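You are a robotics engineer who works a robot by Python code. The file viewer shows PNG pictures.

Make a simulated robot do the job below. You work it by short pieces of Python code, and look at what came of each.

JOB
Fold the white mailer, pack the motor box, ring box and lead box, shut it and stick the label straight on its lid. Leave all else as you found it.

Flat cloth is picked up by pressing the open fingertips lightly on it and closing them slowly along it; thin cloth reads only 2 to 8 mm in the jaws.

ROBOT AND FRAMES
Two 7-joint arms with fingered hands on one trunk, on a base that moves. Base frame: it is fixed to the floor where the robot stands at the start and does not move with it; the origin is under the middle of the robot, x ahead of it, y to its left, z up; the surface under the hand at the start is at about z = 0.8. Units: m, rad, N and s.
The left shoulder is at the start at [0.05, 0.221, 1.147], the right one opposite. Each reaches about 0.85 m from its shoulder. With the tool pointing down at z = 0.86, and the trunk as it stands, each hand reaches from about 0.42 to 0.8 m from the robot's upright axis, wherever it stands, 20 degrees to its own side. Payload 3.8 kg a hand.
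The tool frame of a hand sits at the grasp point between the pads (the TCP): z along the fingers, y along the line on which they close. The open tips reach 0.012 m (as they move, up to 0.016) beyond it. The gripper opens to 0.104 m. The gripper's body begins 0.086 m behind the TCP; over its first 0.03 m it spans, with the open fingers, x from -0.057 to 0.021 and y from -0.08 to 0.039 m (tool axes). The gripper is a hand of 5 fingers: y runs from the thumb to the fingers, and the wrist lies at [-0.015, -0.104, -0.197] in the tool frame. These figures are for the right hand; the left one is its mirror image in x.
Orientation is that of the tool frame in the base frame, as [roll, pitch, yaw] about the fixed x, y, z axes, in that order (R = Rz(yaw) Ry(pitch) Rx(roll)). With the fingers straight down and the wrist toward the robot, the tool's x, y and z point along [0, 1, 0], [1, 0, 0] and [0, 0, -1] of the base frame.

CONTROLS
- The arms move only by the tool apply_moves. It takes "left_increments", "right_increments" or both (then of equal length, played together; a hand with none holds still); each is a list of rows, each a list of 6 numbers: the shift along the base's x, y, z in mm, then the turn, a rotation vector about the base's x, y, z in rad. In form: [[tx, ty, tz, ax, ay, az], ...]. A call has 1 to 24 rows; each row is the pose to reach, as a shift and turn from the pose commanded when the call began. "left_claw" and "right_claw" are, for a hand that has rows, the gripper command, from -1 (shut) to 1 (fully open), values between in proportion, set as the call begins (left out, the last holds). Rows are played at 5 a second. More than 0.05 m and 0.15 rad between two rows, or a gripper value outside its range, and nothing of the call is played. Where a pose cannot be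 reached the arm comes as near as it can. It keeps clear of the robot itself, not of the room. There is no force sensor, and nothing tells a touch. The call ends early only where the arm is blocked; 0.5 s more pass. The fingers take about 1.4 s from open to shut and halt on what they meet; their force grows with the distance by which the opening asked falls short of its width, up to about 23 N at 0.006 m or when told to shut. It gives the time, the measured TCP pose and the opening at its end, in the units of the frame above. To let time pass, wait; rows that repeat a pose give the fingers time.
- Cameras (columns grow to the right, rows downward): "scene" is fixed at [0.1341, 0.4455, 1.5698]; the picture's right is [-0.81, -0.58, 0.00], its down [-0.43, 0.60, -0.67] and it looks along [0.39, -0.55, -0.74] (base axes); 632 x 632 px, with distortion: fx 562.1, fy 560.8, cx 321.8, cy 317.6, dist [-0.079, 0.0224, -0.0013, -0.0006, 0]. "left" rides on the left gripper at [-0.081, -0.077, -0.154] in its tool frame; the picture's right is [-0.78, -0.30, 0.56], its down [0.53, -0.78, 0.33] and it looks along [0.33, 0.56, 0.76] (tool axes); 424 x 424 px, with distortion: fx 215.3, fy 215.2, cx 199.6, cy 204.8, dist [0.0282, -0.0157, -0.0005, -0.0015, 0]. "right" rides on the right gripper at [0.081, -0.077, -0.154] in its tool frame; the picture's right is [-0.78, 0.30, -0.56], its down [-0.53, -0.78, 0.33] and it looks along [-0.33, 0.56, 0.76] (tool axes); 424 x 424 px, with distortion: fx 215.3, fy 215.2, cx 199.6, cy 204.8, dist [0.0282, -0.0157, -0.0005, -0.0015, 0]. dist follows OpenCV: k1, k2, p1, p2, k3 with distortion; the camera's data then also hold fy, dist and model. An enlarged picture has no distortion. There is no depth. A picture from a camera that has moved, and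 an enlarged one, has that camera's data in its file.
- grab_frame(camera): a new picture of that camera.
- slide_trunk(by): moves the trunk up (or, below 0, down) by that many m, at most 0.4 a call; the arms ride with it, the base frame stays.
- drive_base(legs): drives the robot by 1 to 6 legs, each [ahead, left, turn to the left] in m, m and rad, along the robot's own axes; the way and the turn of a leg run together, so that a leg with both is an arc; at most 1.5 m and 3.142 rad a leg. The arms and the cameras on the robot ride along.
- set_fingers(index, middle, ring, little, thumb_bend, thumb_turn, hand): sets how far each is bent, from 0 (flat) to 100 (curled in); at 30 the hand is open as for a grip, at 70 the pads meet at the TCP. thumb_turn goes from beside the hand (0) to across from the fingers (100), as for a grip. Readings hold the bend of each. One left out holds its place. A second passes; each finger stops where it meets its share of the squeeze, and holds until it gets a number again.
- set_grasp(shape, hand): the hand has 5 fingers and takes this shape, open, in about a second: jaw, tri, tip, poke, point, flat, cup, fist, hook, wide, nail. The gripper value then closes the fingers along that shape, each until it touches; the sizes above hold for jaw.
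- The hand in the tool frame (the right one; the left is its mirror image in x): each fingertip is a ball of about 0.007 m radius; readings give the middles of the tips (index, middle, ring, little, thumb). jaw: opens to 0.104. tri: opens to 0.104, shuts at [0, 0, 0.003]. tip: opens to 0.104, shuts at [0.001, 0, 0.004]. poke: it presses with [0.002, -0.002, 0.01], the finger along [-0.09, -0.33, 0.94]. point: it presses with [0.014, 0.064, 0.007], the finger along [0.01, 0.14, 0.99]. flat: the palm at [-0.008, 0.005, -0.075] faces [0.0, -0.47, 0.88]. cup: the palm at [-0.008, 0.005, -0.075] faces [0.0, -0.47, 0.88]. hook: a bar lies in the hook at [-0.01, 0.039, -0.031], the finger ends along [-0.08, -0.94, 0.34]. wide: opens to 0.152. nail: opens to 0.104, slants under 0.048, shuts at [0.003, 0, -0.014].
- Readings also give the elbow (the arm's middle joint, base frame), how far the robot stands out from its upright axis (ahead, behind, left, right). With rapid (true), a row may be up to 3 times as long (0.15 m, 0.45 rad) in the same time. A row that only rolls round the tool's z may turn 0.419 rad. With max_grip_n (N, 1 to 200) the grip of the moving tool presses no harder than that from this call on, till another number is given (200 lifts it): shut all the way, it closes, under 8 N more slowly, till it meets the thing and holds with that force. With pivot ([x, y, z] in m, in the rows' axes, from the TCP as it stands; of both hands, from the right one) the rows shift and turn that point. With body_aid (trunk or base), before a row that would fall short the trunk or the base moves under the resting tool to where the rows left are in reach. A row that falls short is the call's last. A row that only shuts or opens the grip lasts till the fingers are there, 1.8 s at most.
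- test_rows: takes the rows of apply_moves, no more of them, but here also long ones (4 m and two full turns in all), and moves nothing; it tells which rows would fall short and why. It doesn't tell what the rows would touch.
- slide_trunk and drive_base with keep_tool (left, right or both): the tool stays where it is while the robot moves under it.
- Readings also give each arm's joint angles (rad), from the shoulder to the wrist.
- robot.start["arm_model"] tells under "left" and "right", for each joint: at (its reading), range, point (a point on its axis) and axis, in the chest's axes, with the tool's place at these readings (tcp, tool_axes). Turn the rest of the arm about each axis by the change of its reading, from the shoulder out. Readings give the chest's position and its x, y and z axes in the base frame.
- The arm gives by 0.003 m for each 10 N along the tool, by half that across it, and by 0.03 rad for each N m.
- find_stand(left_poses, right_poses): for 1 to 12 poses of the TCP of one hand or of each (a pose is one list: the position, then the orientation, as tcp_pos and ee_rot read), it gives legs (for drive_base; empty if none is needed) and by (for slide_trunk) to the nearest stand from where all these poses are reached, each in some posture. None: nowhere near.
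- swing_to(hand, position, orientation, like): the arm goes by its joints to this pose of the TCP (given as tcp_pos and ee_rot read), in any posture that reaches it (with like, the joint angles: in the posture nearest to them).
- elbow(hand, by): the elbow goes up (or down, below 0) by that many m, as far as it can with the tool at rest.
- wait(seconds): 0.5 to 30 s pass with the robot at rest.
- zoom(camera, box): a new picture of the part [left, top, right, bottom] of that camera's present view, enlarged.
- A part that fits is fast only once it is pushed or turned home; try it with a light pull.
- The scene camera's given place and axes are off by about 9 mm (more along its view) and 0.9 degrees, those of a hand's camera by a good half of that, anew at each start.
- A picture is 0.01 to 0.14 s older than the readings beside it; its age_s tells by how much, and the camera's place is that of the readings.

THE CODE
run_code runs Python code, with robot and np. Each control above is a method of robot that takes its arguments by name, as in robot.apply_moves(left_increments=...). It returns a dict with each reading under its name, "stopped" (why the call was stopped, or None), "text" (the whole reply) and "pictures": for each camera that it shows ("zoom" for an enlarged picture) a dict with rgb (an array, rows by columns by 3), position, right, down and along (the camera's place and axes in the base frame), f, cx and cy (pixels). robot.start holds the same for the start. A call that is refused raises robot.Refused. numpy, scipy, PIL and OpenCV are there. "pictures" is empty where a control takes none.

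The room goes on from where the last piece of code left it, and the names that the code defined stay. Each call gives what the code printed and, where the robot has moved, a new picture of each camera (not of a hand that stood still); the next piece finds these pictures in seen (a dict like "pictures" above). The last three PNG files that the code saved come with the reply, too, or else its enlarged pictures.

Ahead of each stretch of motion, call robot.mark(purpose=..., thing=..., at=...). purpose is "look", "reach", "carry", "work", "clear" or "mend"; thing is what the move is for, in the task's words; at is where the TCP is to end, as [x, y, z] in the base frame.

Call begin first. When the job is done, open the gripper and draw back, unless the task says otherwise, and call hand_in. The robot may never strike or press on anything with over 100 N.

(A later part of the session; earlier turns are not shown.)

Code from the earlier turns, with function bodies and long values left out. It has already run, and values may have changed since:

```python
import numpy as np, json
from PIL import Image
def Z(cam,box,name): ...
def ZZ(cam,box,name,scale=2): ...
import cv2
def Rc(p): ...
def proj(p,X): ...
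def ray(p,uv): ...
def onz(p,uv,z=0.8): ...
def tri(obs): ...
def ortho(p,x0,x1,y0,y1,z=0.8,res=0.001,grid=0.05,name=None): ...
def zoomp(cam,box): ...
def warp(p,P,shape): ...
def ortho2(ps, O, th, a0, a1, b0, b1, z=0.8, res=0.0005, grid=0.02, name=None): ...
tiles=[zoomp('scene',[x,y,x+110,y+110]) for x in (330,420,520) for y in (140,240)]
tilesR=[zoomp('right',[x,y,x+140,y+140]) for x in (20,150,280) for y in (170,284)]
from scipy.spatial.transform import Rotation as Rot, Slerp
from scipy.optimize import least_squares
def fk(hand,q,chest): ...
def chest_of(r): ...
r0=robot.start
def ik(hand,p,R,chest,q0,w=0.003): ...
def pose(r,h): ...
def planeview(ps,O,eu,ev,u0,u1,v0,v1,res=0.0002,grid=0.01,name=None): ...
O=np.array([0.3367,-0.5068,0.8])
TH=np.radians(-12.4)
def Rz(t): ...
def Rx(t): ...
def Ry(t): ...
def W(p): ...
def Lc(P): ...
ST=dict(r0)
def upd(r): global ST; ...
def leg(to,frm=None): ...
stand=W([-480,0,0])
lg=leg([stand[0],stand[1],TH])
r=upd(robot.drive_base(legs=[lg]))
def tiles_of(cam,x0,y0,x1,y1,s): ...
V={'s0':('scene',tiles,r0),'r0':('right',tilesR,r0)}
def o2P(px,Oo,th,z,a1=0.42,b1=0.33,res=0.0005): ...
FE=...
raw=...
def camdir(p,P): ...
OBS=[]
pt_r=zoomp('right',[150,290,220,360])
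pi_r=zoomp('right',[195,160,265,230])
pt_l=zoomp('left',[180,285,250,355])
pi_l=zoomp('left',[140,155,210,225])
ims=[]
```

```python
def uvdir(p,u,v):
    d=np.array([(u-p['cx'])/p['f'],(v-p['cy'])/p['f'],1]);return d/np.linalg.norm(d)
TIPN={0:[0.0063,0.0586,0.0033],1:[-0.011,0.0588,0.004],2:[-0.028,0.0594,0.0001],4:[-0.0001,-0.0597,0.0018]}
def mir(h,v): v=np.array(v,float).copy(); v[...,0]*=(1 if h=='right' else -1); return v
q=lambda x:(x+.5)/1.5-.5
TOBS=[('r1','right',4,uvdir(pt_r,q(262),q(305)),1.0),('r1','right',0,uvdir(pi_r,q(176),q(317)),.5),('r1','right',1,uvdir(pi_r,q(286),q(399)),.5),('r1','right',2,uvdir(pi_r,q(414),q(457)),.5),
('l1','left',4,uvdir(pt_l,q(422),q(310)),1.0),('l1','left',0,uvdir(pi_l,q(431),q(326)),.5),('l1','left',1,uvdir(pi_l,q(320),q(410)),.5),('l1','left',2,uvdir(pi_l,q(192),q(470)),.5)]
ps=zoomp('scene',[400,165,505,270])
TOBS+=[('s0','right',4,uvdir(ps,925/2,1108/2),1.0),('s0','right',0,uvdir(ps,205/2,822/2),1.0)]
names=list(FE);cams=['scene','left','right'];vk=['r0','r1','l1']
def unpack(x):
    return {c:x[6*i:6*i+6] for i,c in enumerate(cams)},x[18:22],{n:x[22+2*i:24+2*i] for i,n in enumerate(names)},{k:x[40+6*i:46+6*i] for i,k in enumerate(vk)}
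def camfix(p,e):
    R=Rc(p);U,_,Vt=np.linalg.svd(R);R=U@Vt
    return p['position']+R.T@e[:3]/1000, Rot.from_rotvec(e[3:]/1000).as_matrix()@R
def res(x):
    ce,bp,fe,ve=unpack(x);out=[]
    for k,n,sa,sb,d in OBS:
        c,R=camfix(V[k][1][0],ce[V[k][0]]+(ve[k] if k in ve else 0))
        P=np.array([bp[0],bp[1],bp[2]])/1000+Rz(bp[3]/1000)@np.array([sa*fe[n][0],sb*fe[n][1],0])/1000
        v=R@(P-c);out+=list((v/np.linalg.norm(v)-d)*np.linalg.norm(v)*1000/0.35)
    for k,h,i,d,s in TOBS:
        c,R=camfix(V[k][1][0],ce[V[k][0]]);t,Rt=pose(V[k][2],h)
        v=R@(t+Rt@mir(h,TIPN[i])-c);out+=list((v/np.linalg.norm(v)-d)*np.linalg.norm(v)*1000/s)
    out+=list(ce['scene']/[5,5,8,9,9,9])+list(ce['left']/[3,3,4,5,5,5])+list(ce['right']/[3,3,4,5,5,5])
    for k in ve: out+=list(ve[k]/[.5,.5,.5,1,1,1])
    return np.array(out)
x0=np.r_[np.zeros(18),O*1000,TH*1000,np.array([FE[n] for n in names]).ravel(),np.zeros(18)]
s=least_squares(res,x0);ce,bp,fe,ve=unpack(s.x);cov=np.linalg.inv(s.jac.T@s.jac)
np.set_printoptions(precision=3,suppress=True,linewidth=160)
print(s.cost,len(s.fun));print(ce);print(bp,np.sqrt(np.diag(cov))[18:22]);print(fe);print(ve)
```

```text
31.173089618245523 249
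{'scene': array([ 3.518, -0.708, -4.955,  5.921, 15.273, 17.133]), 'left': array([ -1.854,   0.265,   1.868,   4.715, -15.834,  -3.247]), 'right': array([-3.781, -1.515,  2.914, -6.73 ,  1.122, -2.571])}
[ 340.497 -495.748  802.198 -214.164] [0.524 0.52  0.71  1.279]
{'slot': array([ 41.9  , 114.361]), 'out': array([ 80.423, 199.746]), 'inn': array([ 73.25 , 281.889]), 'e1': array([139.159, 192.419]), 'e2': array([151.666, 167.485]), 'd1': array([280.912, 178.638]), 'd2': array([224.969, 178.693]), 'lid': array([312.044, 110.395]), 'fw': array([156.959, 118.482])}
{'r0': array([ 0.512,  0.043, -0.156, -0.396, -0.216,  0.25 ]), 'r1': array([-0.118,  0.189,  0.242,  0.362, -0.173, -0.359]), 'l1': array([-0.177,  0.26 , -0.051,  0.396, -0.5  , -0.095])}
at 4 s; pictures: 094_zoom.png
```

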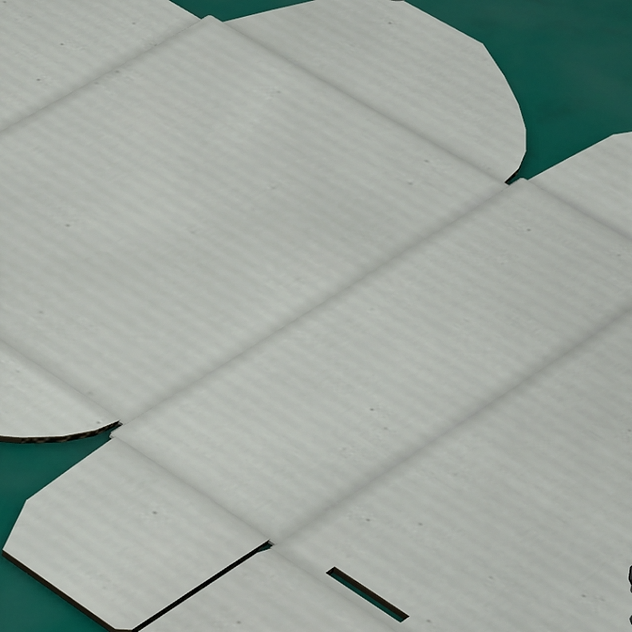

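```python
CE=ce
O=np.array([bp[0]/1000,bp[1]/1000,0.7995]);TH=bp[3]/1000
def fix(p,cam):
    c,R=camfix(p,CE[cam]);q=dict(p);q['position']=c;q['right'],q['down'],q['along']=R;return q
def zf(cam,box): return fix(zoomp(cam,box),cam)
def gf(cam): return fix(robot.grab_frame(camera=cam)['pictures'][cam],cam)
R0=np.array([[0,1,0],[1,0,0],[0,0,-1.]]).T
d2r=np.radians
def RT(yaw,tilt=0,roll=0): return Rz(TH+d2r(yaw))@R0@Rx(-d2r(tilt))@Ry(d2r(roll))
CMD={}
for h in('left','right'):
    t0,_=pose(r0,h);t1,R1=pose(ST,h);tf,Rf,_=fk(h,ST[h+'_joint angles'],chest_of(ST))
    t=(t1+tf)/2;t[2]=(t0[2]+t1[2]+tf[2])/3
    CMD[h]=(t,Rz(-0.2168)@R0);print(h,t1,tf,t)
def P(pt,R,off=(0,0,0)):   # pose that puts tool point off (mm) on local point pt
    return (W(pt)-R@np.array(off,float)/1000,R)
def dist(A,B): return np.linalg.norm(A[0]-B[0]),Rot.from_matrix(A[1]@B[1].T).magnitude()
def lerp(A,B,s):
    return (A[0]*(1-s)+B[0]*s,Rot.from_rotvec(Rot.from_matrix(B[1]@A[1].T).as_rotvec()*s).as_matrix()@A[1])
def seg(A,B,step=0.04,ast=0.13,n=None):
    d,a=dist(A,B);n=n or max(1,int(np.ceil(max(d/step,a/ast))));return [lerp(A,B,(i+1)/n) for i in range(n)]
def flow(pts,step=0.04,ast=0.13,n=None,rnd=0.3):
    # path through poses with rounded corners, evenly sampled
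    D=[]
    for i in range(len(pts)-1):
        D+=[lerp(pts[i],pts[i+1],s) for s in np.linspace(0,1,41)[:-1]]
    D.append(pts[-1]);k=int(40*rnd)
    if k and len(pts)>2:
        X=np.array([d[0] for d in D]);Y=X.copy()
        for i in range(len(D)):
            w=min(k,i,len(D)-1-i);Y[i]=X[i-w:i+w+1].mean(0)
        D=[(y,d[1]) for y,d in zip(Y,D)]
    c=np.r_[0,np.cumsum([max(dist(D[i],D[i+1])[0]/step,dist(D[i],D[i+1])[1]/ast)+1e-9 for i in range(len(D)-1)])]
    n=n or int(np.ceil(c[-1]));out=[]
    for s in np.linspace(0,c[-1],n+1)[1:]:
        i=min(np.searchsorted(c,s)-1,len(D)-2);out.append(lerp(D[i],D[i+1],min(1,(s-c[i])/(c[i+1]-c[i]))))
    return out
def rows(h,path):
    p0,Rr=CMD[h];return [[float(v) for v in np.r_[(p-p0)*1000,Rot.from_matrix(R@Rr.T).as_rotvec()]] for p,R in path]
def tipsL(h):
    t,R=pose(ST,h);return Lc(np.array(ST[h+'_fingertips'])@R.T+t)
def rep(h):
    t,R=pose(ST,h);print(h,'tcp',Lc(t).round(1),'err',((t-CMD[h][0])@Rz(TH)*1000).round(1),'rot',(Rot.from_matrix(R@CMD[h][1].T).as_rotvec()@Rz(TH)*1000).round(0),'w',ST[h+'_gripper_width'],'bend',ST[h+'_bend'],'q',ST[h+'_joint angles'])
LOG=[]
def go(left=None,right=None,lc=None,rc=None,quiet=False,**kw):
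    n=max(len(left or[]),len(right or[]));paths={}
    for h,p in(('left',left),('right',right)):
        if p: paths[h]=list(p)+[p[-1]]*(n-len(p))
    nch=int(np.ceil(n/24));sz=int(np.ceil(n/nch))
    for i in range(0,n,sz):
        a=dict(kw)
        for h,p in paths.items():
            a[h+'_increments']=rows(h,p[i:i+sz]);c=lc if h=='left' else rc
            if c is not None: a[h+'_claw']=float(c)
        r=upd(robot.apply_moves(**a))
        for h,p in paths.items(): CMD[h]=p[i:i+sz][-1]
        LOG.append((dict(CMD),dict(ST)))
        extra=[l for l in r['text'].split('\n') if not any(l.startswith(k) for k in('left_','right_','clock','trunk tr','robot x','stands','chest'))]
        if extra: print('TEXT',extra)
        if r.get('stopped'): break
    if not quiet:
        for h in paths: rep(h)
    return r
def test(left=None,right=None):
    a={}
    for h,p in(('left',left),('right',right)):
        if p:
            idx=np.unique(np.linspace(0,len(p)-1,min(24,len(p))).round().astype(int));a[h+'_increments']=rows(h,[p[i] for i in idx])
    print(robot.test_rows(**a)['text'])
def chk(h,path,q0=None,ch=None,every=1):
    q=np.array(q0 if q0 is not None else ST[h+'_joint angles']);ch=ch or chest_of(ST)
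    for i,(p,R) in enumerate(path):
        q,e=ik(h,p,R,ch,q)
        if i%every==0 or i==len(path)-1:
            pts=fk(h,q,ch)[2];print(i,q.round(2),'e%.1f'%(e*1000),'elb',Lc(pts[3]).round(0),'wr',Lc(pts[5]).round(0))
    return q
def show(name,*ims):
    Image.fromarray(np.hstack(ims)).save(name+'.png')
def look(cam,pt,size,z=None):
    # enlarged, calibrated picture centred on a local point; size in mm
    g=gf(cam);u=proj(g,W(pt))[0];N=g['rgb'].shape[0];s=min(N,max(N/6.5,size/1000*g['f']/np.linalg.norm(W(pt)-g['position'])))
    x=np.clip(u[0]-s/2,0,N-s);y=np.clip(u[1]-s/2,0,N-s);return zf(cam,[x,y,x+s,y+s])
ea,eb,ez=Rz(TH).T
planeview([look('scene',[0,282,0],60)],W([0,281.9,0]),ea,ez,-0.02,0.02,-0.006,0.01,res=0.00005,grid=0.002,name='a')
print(Lc(CMD['left'][0]),Lc(CMD['right'][0]),Lc(ST['chest position']))
Lp=flow([CMD['left'],P([-5,70,30],RT(-90))]);Rp=flow([CMD['right'],P([-175,-40,25],RT(90,28))])
chk('left',Lp,every=4);chk('right',Rp,every=4);test(Lp[-1:],Rp[-1:])
```

```text
left [ 0.375 -0.394  1.036] [ 0.374 -0.395  1.039] [ 0.374 -0.395  1.038]
right [ 0.203 -0.776  0.932] [ 0.203 -0.777  0.933] [ 0.203 -0.777  0.932]
[ 11.557 106.1   238.875] [ -74.73 -303.61  132.44] [-468.553  -15.283  353.3  ]
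0 [ 1.13  0.67 -0.7   2.13  0.81 -1.8   0.83] e0.0 elb [-216.  373.  234.] wr [-92. 131. 420.]
4 [ 0.94  0.78 -0.68  2.11  0.99 -1.45  0.35] e0.0 elb [-254.  397.  211.] wr [-72. 164. 356.]
8 [ 0.86  0.77 -0.72  1.95  1.23 -1.29 -0.25] e0.0 elb [-265.  395.  194.] wr [-35. 181. 292.]
12 [ 0.86  0.66 -0.79  1.69  1.43 -1.35 -0.87] e0.0 elb [-252.  367.  178.] wr [ 10. 174. 227.]
0 [-0.27  1.24  0.38  2.46  0.98 -1.22  0.66] e6.9 elb [-439. -516.  260.] wr [-181. -320.  319.]
4 [-0.33  1.08  0.25  2.46  1.16 -0.92  0.08] e13.2 elb [-464. -498.  218.] wr [-193. -316.  262.]
8 [-0.2   1.02 -0.09  2.42  1.38 -0.78 -0.5 ] e0.0 elb [-455. -483.  191.] wr [-196. -281.  206.]
12 [ 0.08  0.77 -0.45  2.2   1.58 -1.   -1.07] e0.0 elb [-417. -430.  127.] wr [-160. -225.  150.]
right hand would fall short: row 1 (row 1: joint 4 at its end (1 is at the shoulder); short by 0.257 m and 1.379 rad; another posture of the arm reaches the last pose; with body_aid the robot looks for a place from which the rows are in reach)
left fingertips at the last pose, as now bent (base frame): [[0.332, -0.48, 0.826], [0.349, -0.484, 0.825], [0.365, -0.489, 0.829], [0.38, -0.489, 0.848], [0.363, -0.367, 0.827]]
right fingertips at the last pose, as now bent (base frame): [[0.166, -0.443, 0.849], [0.183, -0.446, 0.849], [0.199, -0.451, 0.852], [0.212, -0.465, 0.868], [0.15, -0.546, 0.795]]
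at 4 s; pictures: scene, a.png
```

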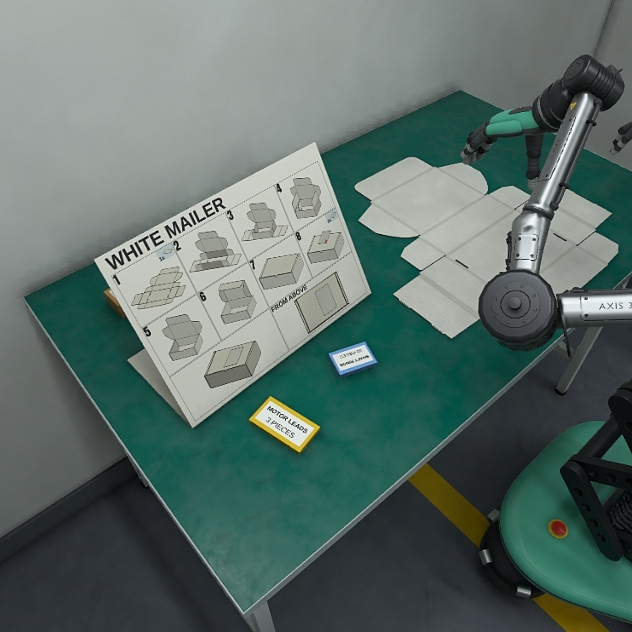

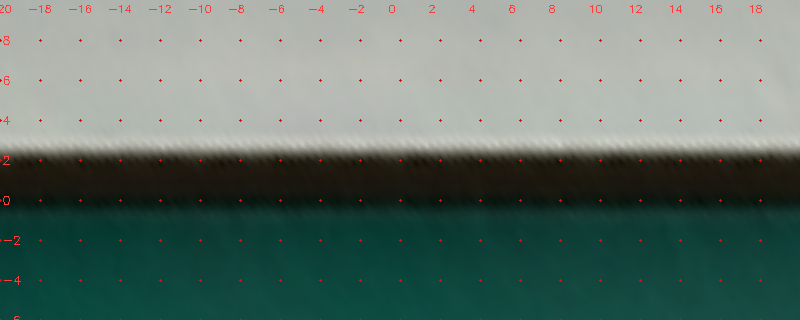

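```python
O[2]=0.7993
robot.mark(purpose='reach',thing='white mailer',at=W([-172,-40,20]).tolist())
r=upd(robot.set_grasp(shape='poke',hand='right'));print(r['right_fingertips'],r['right_bend'])
IT=np.array(r['right_fingertips'][0])*1000
Lp=flow([CMD['left'],P([-5,70,25],RT(-90))])
Rp=flow([CMD['right'],P([-85,-160,85],RT(45,14),IT),P([-172,-40,20],RT(90,28),IT)],n=14)
Lp=flow([CMD['left'],P([-5,70,25],RT(-90))],n=14)
chk('right',Rp,every=3);test(Lp,Rp)
```

```text
[[0.0017, 0.0052, 0.0042], [-0.0094, -0.0034, -0.0451], [-0.0249, -0.0071, -0.0525], [-0.0388, -0.0092, -0.0575], [0.009, 0.0, -0.039]] [70.0, 92.0, 93.0, 93.0, 100.0, 98.0]
0 [-0.26  1.27  0.38  2.46  0.96 -1.21  0.68] e3.8 elb [-436. -516.  266.] wr [-180. -315.  321.]
3 [-0.23  1.26  0.21  2.46  1.01 -0.95  0.4 ] e7.6 elb [-434. -514.  260.] wr [-182. -303.  288.]
6 [-0.12  1.26 -0.05  2.46  1.06 -0.72  0.1 ] e0.0 elb [-425. -512.  252.] wr [-188. -283.  252.]
9 [ 0.01  1.14 -0.29  2.37  1.4  -0.67 -0.49] e0.0 elb [-419. -496.  216.] wr [-178. -272.  209.]
12 [ 0.11  0.94 -0.46  2.24  1.64 -0.85 -0.99] e0.0 elb [-410. -461.  163.] wr [-162. -245.  162.]
13 [ 0.14  0.87 -0.52  2.18  1.68 -0.92 -1.11] e0.0 elb [-404. -447.  147.] wr [-155. -231.  147.]
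every row is in reach
left fingertips at the last pose, as now bent (base frame): [[0.332, -0.48, 0.821], [0.349, -0.484, 0.82], [0.365, -0.489, 0.824], [0.38, -0.489, 0.843], [0.363, -0.367, 0.822]]
right fingertips at the last pose, as now bent (base frame): [[0.164, -0.497, 0.82], [0.168, -0.529, 0.859], [0.182, -0.539, 0.863], [0.195, -0.546, 0.868], [0.152, -0.519, 0.855]]
at 5 s; pictures: scene, right
```

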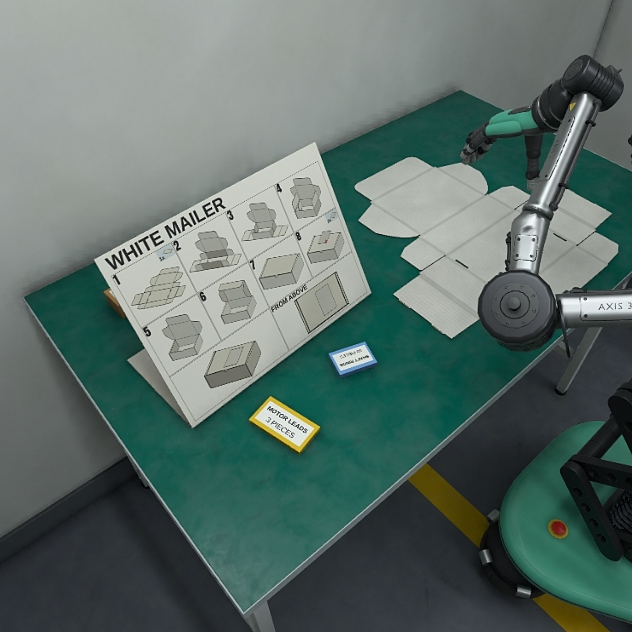

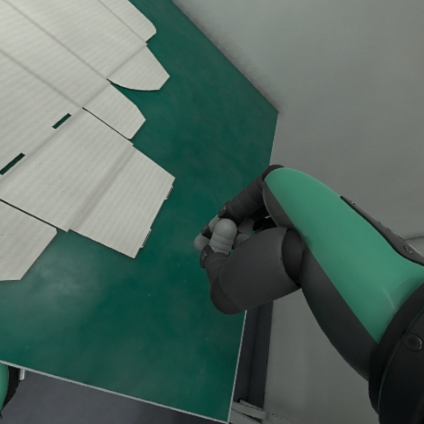

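```python
go(Lp,Rp)
print(tipsL('left').round(1),tipsL('right').round(1))
p=look('right',[-165,-40,10],70);show('a',cv2.resize(p['rgb'],None,fx=2,fy=2,interpolation=cv2.INTER_CUBIC))
```

```text
TEXT ["left joints allow a turn about the tool's z of: [2.443, -2.269]", "right joints allow a turn about the tool's z of: [1.047, -2.967]"]
left tcp [-4.  72.4 23.1] err [ 1.   2.4 -1.9] rot [0. 1. 1.] w 0.1035 bend [30.0, 30.0, 30.0, 30.0, 30.0, 97.0] q [0.894, 0.682, -0.855, 1.684, 1.463, -1.304, -0.869]
right tcp [-171.   -44.4   21.3] err [-0.7  2.2  0. ] rot [-0.  2.  3.] w 0.0001 bend [71.0, 93.0, 95.0, 96.0, 100.0, 100.0] q [0.213, 0.925, -0.6, 2.185, 1.721, -0.857, -1.112]
[[-10.   14.7  19.3]
 [  7.6  14.1  19. ]
 [ 23.5  12.6  22.4]
 [ 39.4  15.9  41.2]
 [ -3.7 132.1  21.6]] [[-173.2  -41.4   18.9]
 [-162.   -70.4   60.6]
 [-146.2  -75.7   66.1]
 [-132.4  -81.3   71. ]
 [-176.9  -66.4   55.9]]
at 8 s; pictures: scene, right, left, a.png
```

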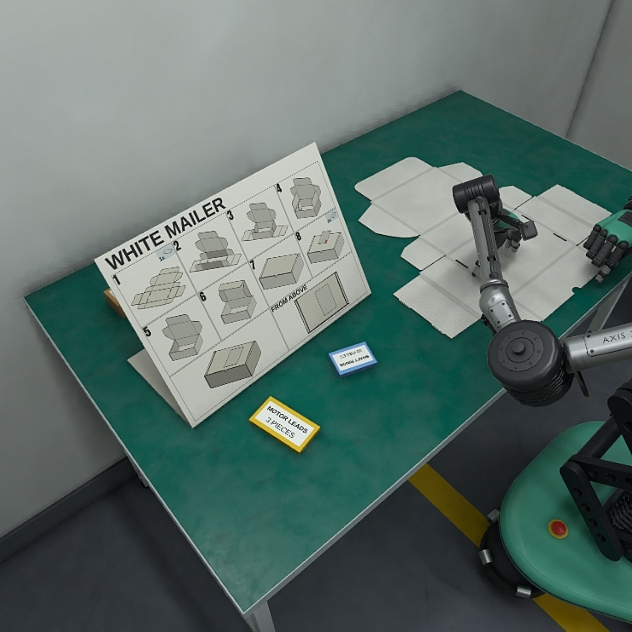

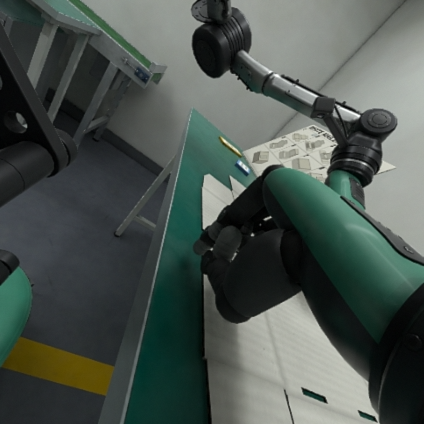

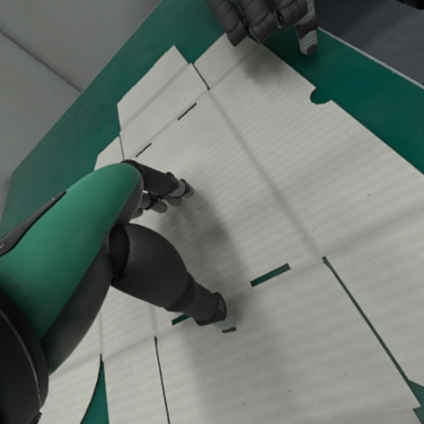

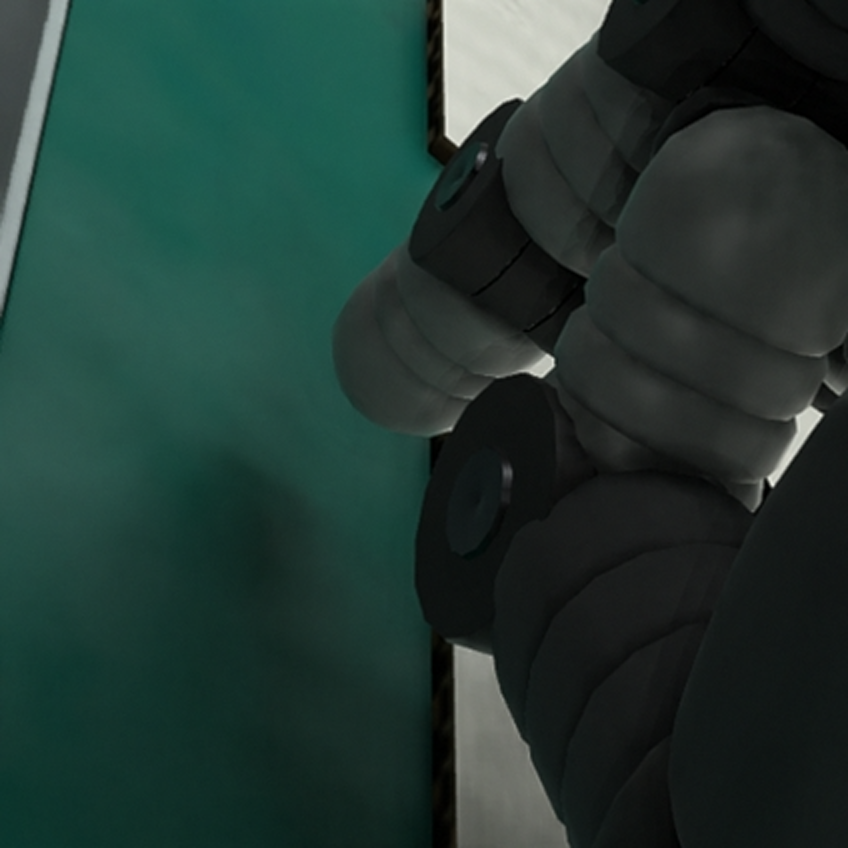

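```python
def up(p,s=2,g=0.8):
    im=cv2.resize(p['rgb'],None,fx=s,fy=s,interpolation=cv2.INTER_CUBIC);return (255*(im/255)**g).astype(np.uint8)
def ov(p,lines=(),balls=(),s=2,g=0.8):
    im=up(p,s,g)
    for L in lines:
        X=np.array([W(x) for x in L]);X=np.vstack([np.linspace(X[i],X[i+1],12) for i in range(len(X)-1)]);u=(proj(p,X)+.5)*s-.5
        for i in range(len(u)-1):
            if np.abs(u[i:i+2]).max()<5000: cv2.line(im,tuple(u[i].round().astype(int).tolist()),tuple(u[i+1].round().astype(int).tolist()),(255,0,0),1)
    for c in balls:
        u=(proj(p,W(c))[0]+.5)*s-.5;rad=0.007*p['f']*s/np.linalg.norm(W(c)-p['position'])
        if np.abs(u).max()<5000: cv2.circle(im,tuple(u.round().astype(int).tolist()),int(rad),(255,255,0),1)
    return im
edge=[[[-157,118,3],[-157,-118,3]],[[-157,118,0],[-157,-118,0]]]
tp=[tipsL('right')[0]]
p1=look('left',[-165,-40,15],80);p2=look('scene',[-165,-40,15],80);p3=look('right',[-165,-40,10],70)
show('a',ov(p1,edge,tp,1.5),ov(p3,edge,tp,1.5));show('b',ov(p2,edge,tp,1))
for h in('left','right'): print(Lc(fk(h,ST[h+'_joint angles'],chest_of(ST))[0]),Lc(CMD[h][0]))
```

```text
[-3.748 70.864 23.99 ] [-5. 70. 25.]
[-169.782  -45.467   21.488] [-170.3    -46.563   21.267]
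at 8 s; pictures: a.png, b.png
```

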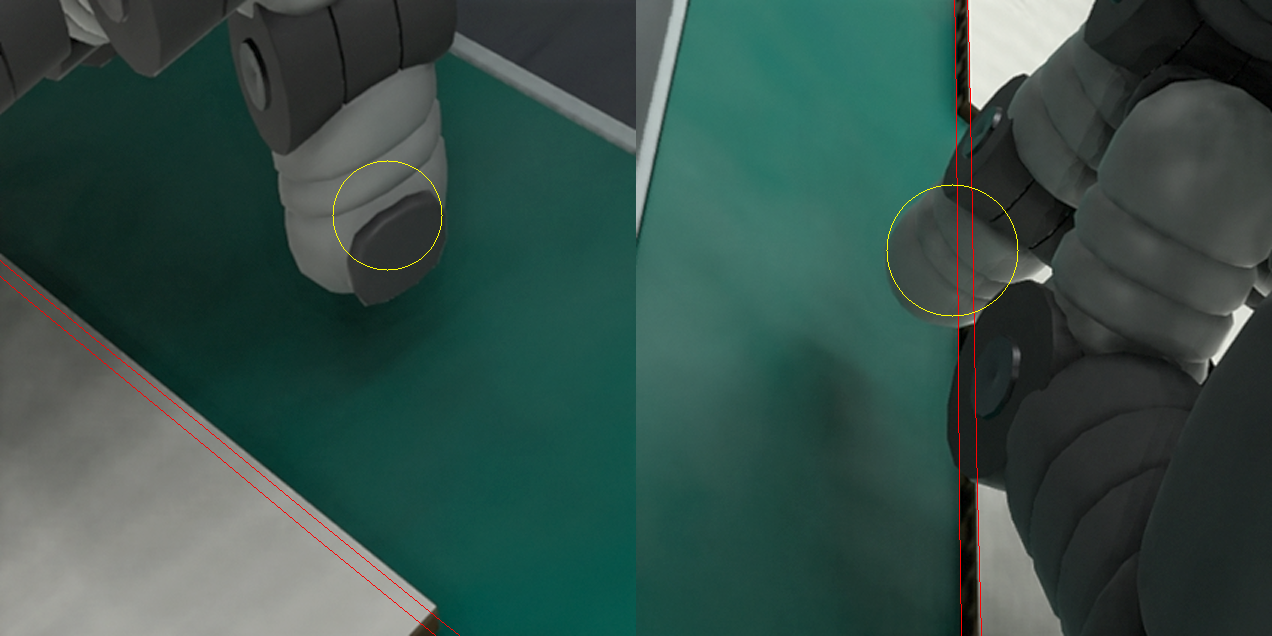

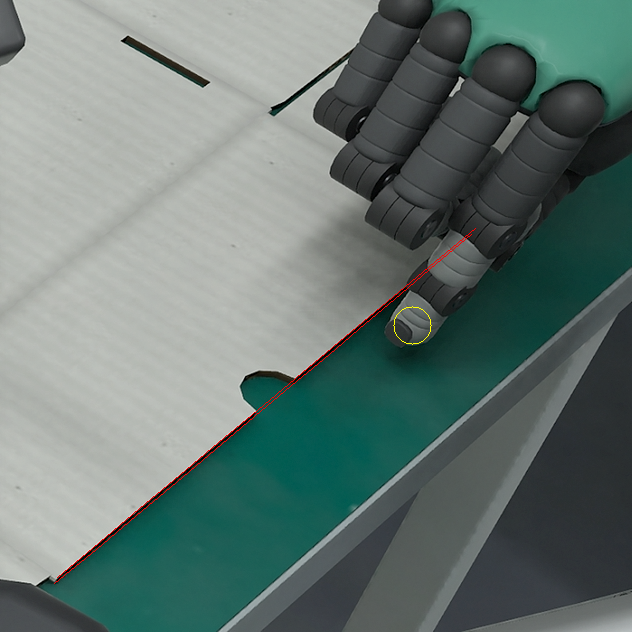

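```python
def crop(p,pt,half_mm,out=620,g=0.7):
    u=proj(p,W(pt))[0];hp=half_mm/1000*p['f']/np.linalg.norm(W(pt)-p['position']);s=out/(2*hp)
    M=np.array([[s,0,out/2-s*u[0]],[0,s,out/2-s*u[1]]]);q=dict(p);q['rgb']=cv2.warpAffine(p['rgb'],M,(out,out),flags=cv2.INTER_CUBIC)
    q['f']=p['f']*s;q['cx']=p['cx']*s+M[0,2];q['cy']=p['cy']*s+M[1,2]
    if 'fy' in p:q['fy']=p['fy']*s
    return q
c=[-172,-40,24]
q1=crop(look('left',c,40),c,22);q2=crop(look('scene',c,40),c,22)
show('a',ov(q1,edge,tp,1,0.6),ov(q2,edge,tp,1,0.6))
for q in(q1,q2): print(Rc(q)@Rz(TH), Lc(q['position']))
```

```text
[[-0.781  0.305 -0.545]
 [ 0.533  0.78  -0.328]
 [ 0.325 -0.547 -0.772]] [-83.066 145.096 176.82 ]
[[-0.653 -0.758  0.   ]
 [-0.565  0.487 -0.666]
 [ 0.505 -0.435 -0.746]] [-406.16   875.143  774.649]
at 8 s; pictures: a.png
```

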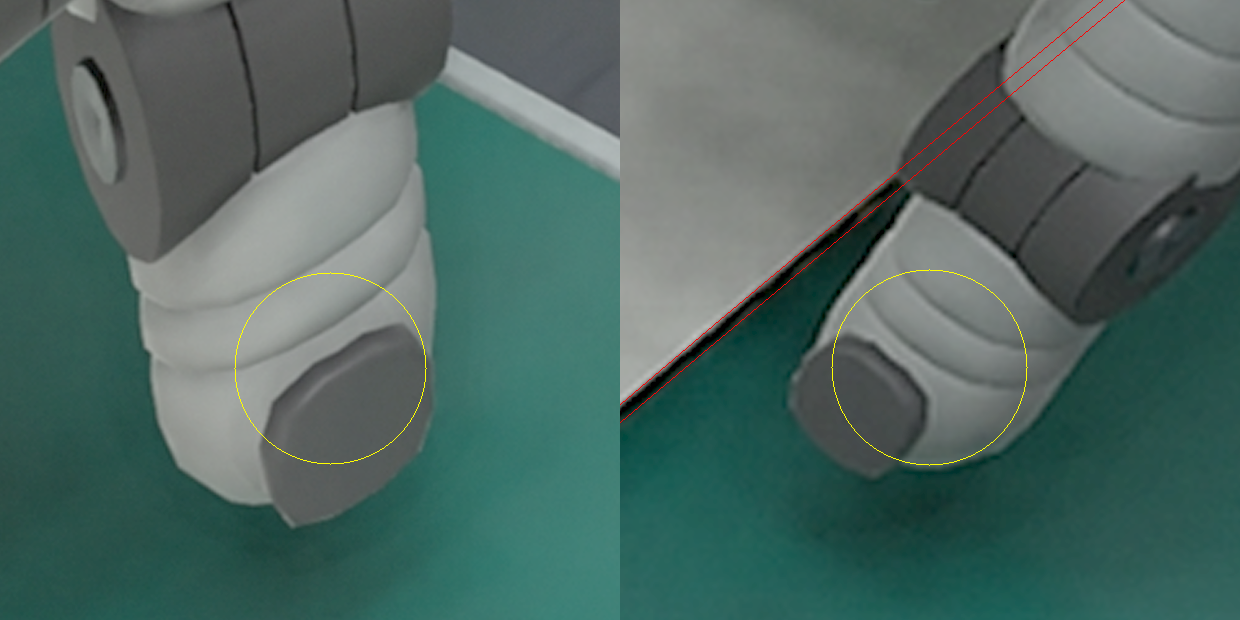

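```python
def shift(h,d): CMD[h]=(CMD[h][0]+Rz(TH)@np.array(d,float)/1000,CMD[h][1])
shift('left',[0.8,1.2,-1.1]);shift('right',[0,1.2,0])
IT=np.array([2.3,4.7,4.5]);RF=RT(90,28)
def arcF(phi,rho,b=-40): return [-78.5-rho*np.cos(d2r(phi)),b,1.5+rho*np.sin(d2r(phi))]
robot.mark(purpose='work',thing='white mailer',at=W(arcF(30,81)).tolist())
Lp=[P([-5,71,z],RT(-90)) for z in(17,13,11,11)]
pts=[[-170,-40,13],[-168,-40,8],[-166,-40,6.4],[-163,-40,6.3],[-161,-40,6.3],[-159.3,-40,6.3],[-159,-40,6.6]]+[arcF(f,80.7) for f in(6,9,13,18,24,30)]
go(Lp,[P(x,RF,IT) for x in pts]);print(tipsL('left').round(1),tipsL('right')[0])
show('a',up(look('right',[-150,-40,30],120),1.5),up(look('left',[-150,-40,30],160),1.5))
```

```text
TEXT ["left joints allow a turn about the tool's z of: [2.443, -2.269]", "right joints allow a turn about the tool's z of: [1.222, -2.967]"]
left tcp [-5.8 71.7 13.1] err [-0.8  0.7  2.1] rot [-15.  -3.   4.] w 0.1034 bend [30.0, 29.0, 30.0, 30.0, 30.0, 97.0] q [0.867, 0.686, -0.853, 1.679, 1.461, -1.278, -0.89]
right tcp [-148.3  -46.7   44.6] err [-2.2 -0.5  1. ] rot [-0.  4.  2.] w 0.0001 bend [71.0, 93.0, 95.0, 96.0, 100.0, 100.0] q [0.302, 0.895, -0.586, 2.154, 1.738, -0.918, -1.054]
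[[-11.6  13.9  10.1]
 [  5.   11.   11.8]
 [ 21.9  12.   13.5]
 [ 37.7  15.6  32.3]
 [ -5.7 131.3  10.7]] [-150.264  -46.258   41.801]
at 11 s; pictures: scene, right, left, a.png
```

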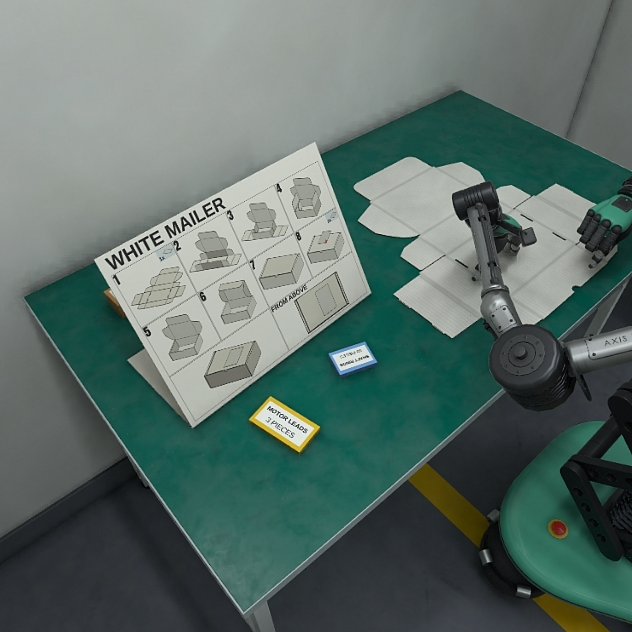

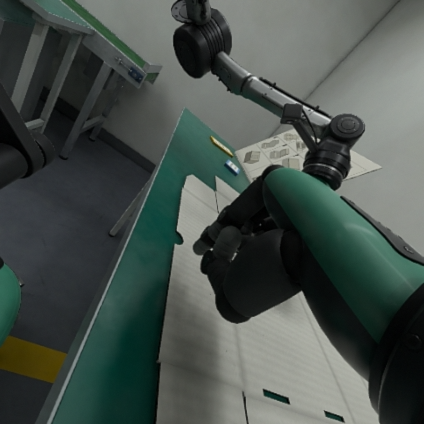

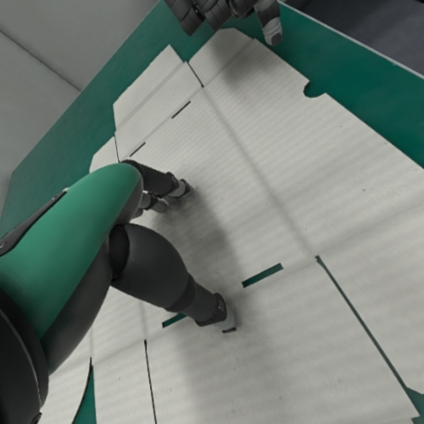

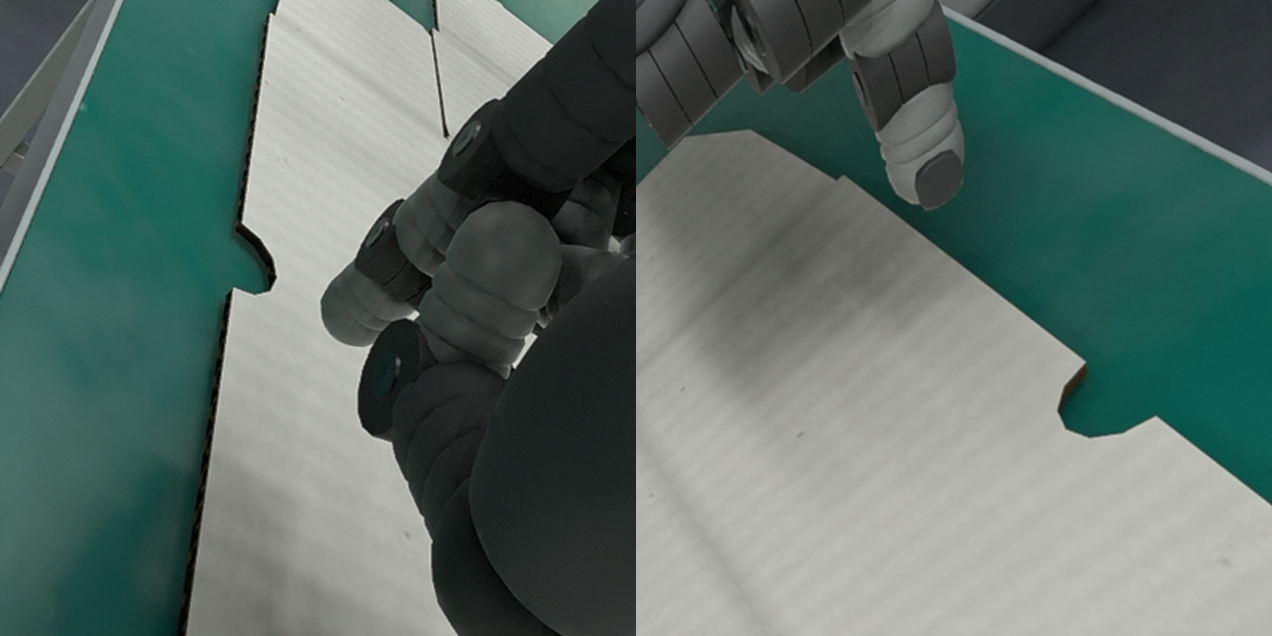

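```python
def half(sb):
    return [[-157,0],[-157,118.5*sb],[-155,118.5*sb],[-151.7,167.5*sb],[-139.2,192.4*sb],[-86,192.4*sb],[-82,188*sb],[-82,120*sb],[-80.4,122*sb],[-80.4,199.7*sb],[-76,199.7*sb],[-73.2,281.9*sb],[73.2,281.9*sb],[76,199.7*sb],[80.4,199.7*sb],[80.4,122*sb],[82,120*sb],[82,188*sb],[86,192.4*sb],[139.2,192.4*sb],[151.7,167.5*sb],[155,118.5*sb],[157,110.4*sb],[163,130*sb],[176,145*sb],[200,165*sb],[225,178.7*sb],[280.9,178.7*sb],[304,110.4*sb],[312,110.4*sb],[312,105.5*sb],[362,105.5*sb],[384,85*sb],[384,0]]
OUT=[[p+[3] for p in half(s)] for s in(1,-1)]
SL=[[[sa*25.5,sb*112,3],[sa*58.3,sb*112,3],[sa*58.3,sb*116.7,3],[sa*25.5,sb*116.7,3],[sa*25.5,sb*112,3]] for sa in(1,-1) for sb in(1,-1)]
show('a',ov(look('scene',[-110,-40,3],230),OUT+SL,[],1.5,1));show('b',ov(look('scene',[130,200,3],260),OUT+SL,[],1.5,1))
```

```text
at 11 s; pictures: a.png, b.png
```

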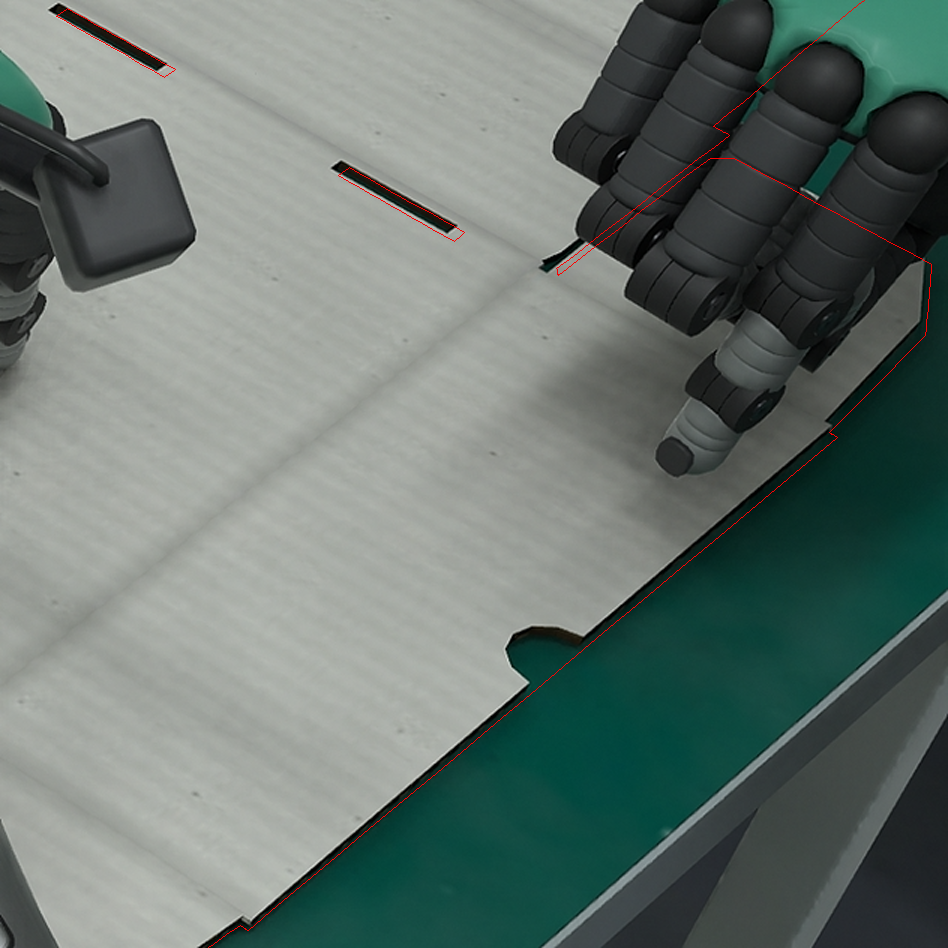

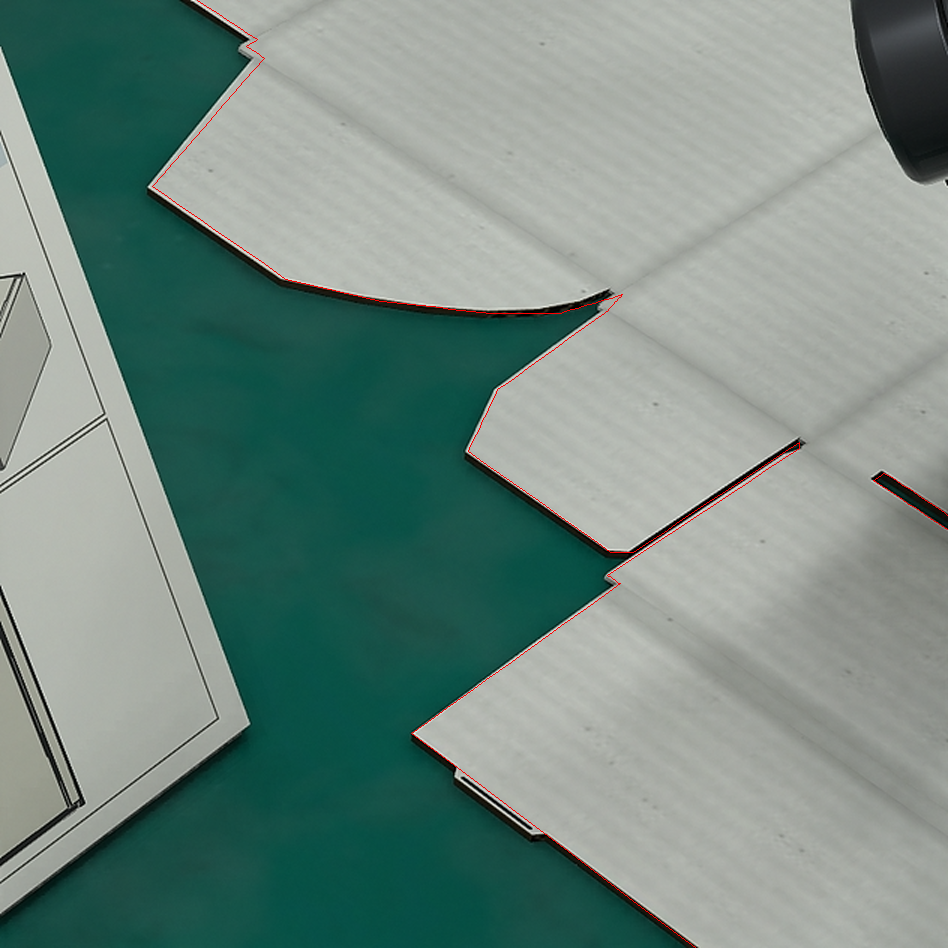

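```python
robot.mark(purpose='mend',thing='white mailer',at=W([-160,-40,35]).tolist())
A=P([-160,-40,38],RT(55,10))
Rp=seg(CMD['right'],A);Lp=[P([-5,71,9],RT(-90)),P([-5,71,8],RT(-90))]
chk('right',Rp,every=3);test(None,Rp)
go(Lp,Rp)
r=upd(robot.set_grasp(shape='nail',hand='right'));print(r['right_fingertips'],r['right_bend'],r['right_gripper_width'])
go(None,seg(CMD['right'],P([-160,-40,24],RT(55,10)),n=4),rc=-0.35);print(ST['right_fingertips'],tipsL('right'),tipsL('left'))
c=tipsL('right')[[0,4]].mean(0)
show('a',ov(look('right',c,70),OUT,tipsL('right')[[0,4]],1.5,0.6),ov(look('left',c,90),OUT,tipsL('right')[[0,4]],1.5,0.6));show('b',ov(look('scene',c,120),OUT,tipsL('right')[[0,4]],2,0.7))
```

```text
0 [ 0.28  0.93 -0.6   2.23  1.59 -0.84 -0.87] e0.0 elb [-380. -459.  163.] wr [-150. -224.  177.]
3 [ 0.18  0.88 -0.58  2.42  0.95 -0.89 -0.22] e0.0 elb [-397. -450.  149.] wr [-200. -191.  201.]
5 [ 0.19  0.75 -0.64  2.46  0.63 -1.11  0.06] e9.0 elb [-395. -421.  122.] wr [-215. -160.  211.]
every row is in reach
right fingertips at the last pose, as now bent (base frame): [[0.174, -0.499, 0.835], [0.173, -0.515, 0.883], [0.18, -0.53, 0.89], [0.187, -0.541, 0.896], [0.164, -0.503, 0.877]]
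TEXT ["left joints allow a turn about the tool's z of: [2.443, -2.269]", "right joints allow a turn about the tool's z of: [0.0, -4.014]"]
left tcp [-5.3 70.8 14.3] err [-0.3 -0.2  6.3] rot [-22.  -6.   4.] w 0.1034 bend [30.0, 30.0, 30.0, 30.0, 29.0, 97.0] q [0.866, 0.684, -0.85, 1.677, 1.464, -1.272, -0.897]
right tcp [-159.1  -39.3   38. ] err [0.9 0.7 0. ] rot [-2.  0. -1.] w 0.0001 bend [71.0, 93.0, 95.0, 96.0, 100.0, 100.0] q [0.213, 0.806, -0.686, 2.499, 0.581, -1.077, 0.134]
[[0.0008, 0.0542, 0.0037], [-0.0088, -0.0045, -0.0469], [-0.0246, -0.0067, -0.0543], [-0.0371, -0.0086, -0.0608], [-0.0005, -0.0562, 0.0033]] [33.0, 93.0, 95.0, 96.0, 34.0, 97.0] 0.0949
TEXT ["right joints allow a turn about the tool's z of: [0.175, -4.014]"]
right tcp [-159.9  -40.1   24.4] err [ 0.1 -0.1  0.4] rot [-3. -1.  1.] w 0.0386 bend [67.0, 93.0, 95.0, 96.0, 43.0, 100.0] q [0.187, 0.812, -0.7, 2.477, 0.557, -1.035, 0.122]
[[0.0022, 0.0254, -0.0139], [-0.0088, -0.0045, -0.0469], [-0.0246, -0.0067, -0.0543], [-0.0371, -0.0086, -0.0608], [0.0014, -0.0263, -0.0149]] [[-148.814  -20.218   42.451]
 [-159.943  -55.283   69.848]
 [-148.967  -67.138   76.792]
 [-140.438  -76.736   82.894]
 [-177.397  -62.589   34.559]] [[-11.367  12.954  11.552]
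 [  5.336  11.565  11.281]
 [ 22.115  10.959  14.996]
 [ 37.898  14.664  33.819]
 [ -5.799 126.282  11.453]]
at 17 s; pictures: scene, right, left, a.png, b.png
```

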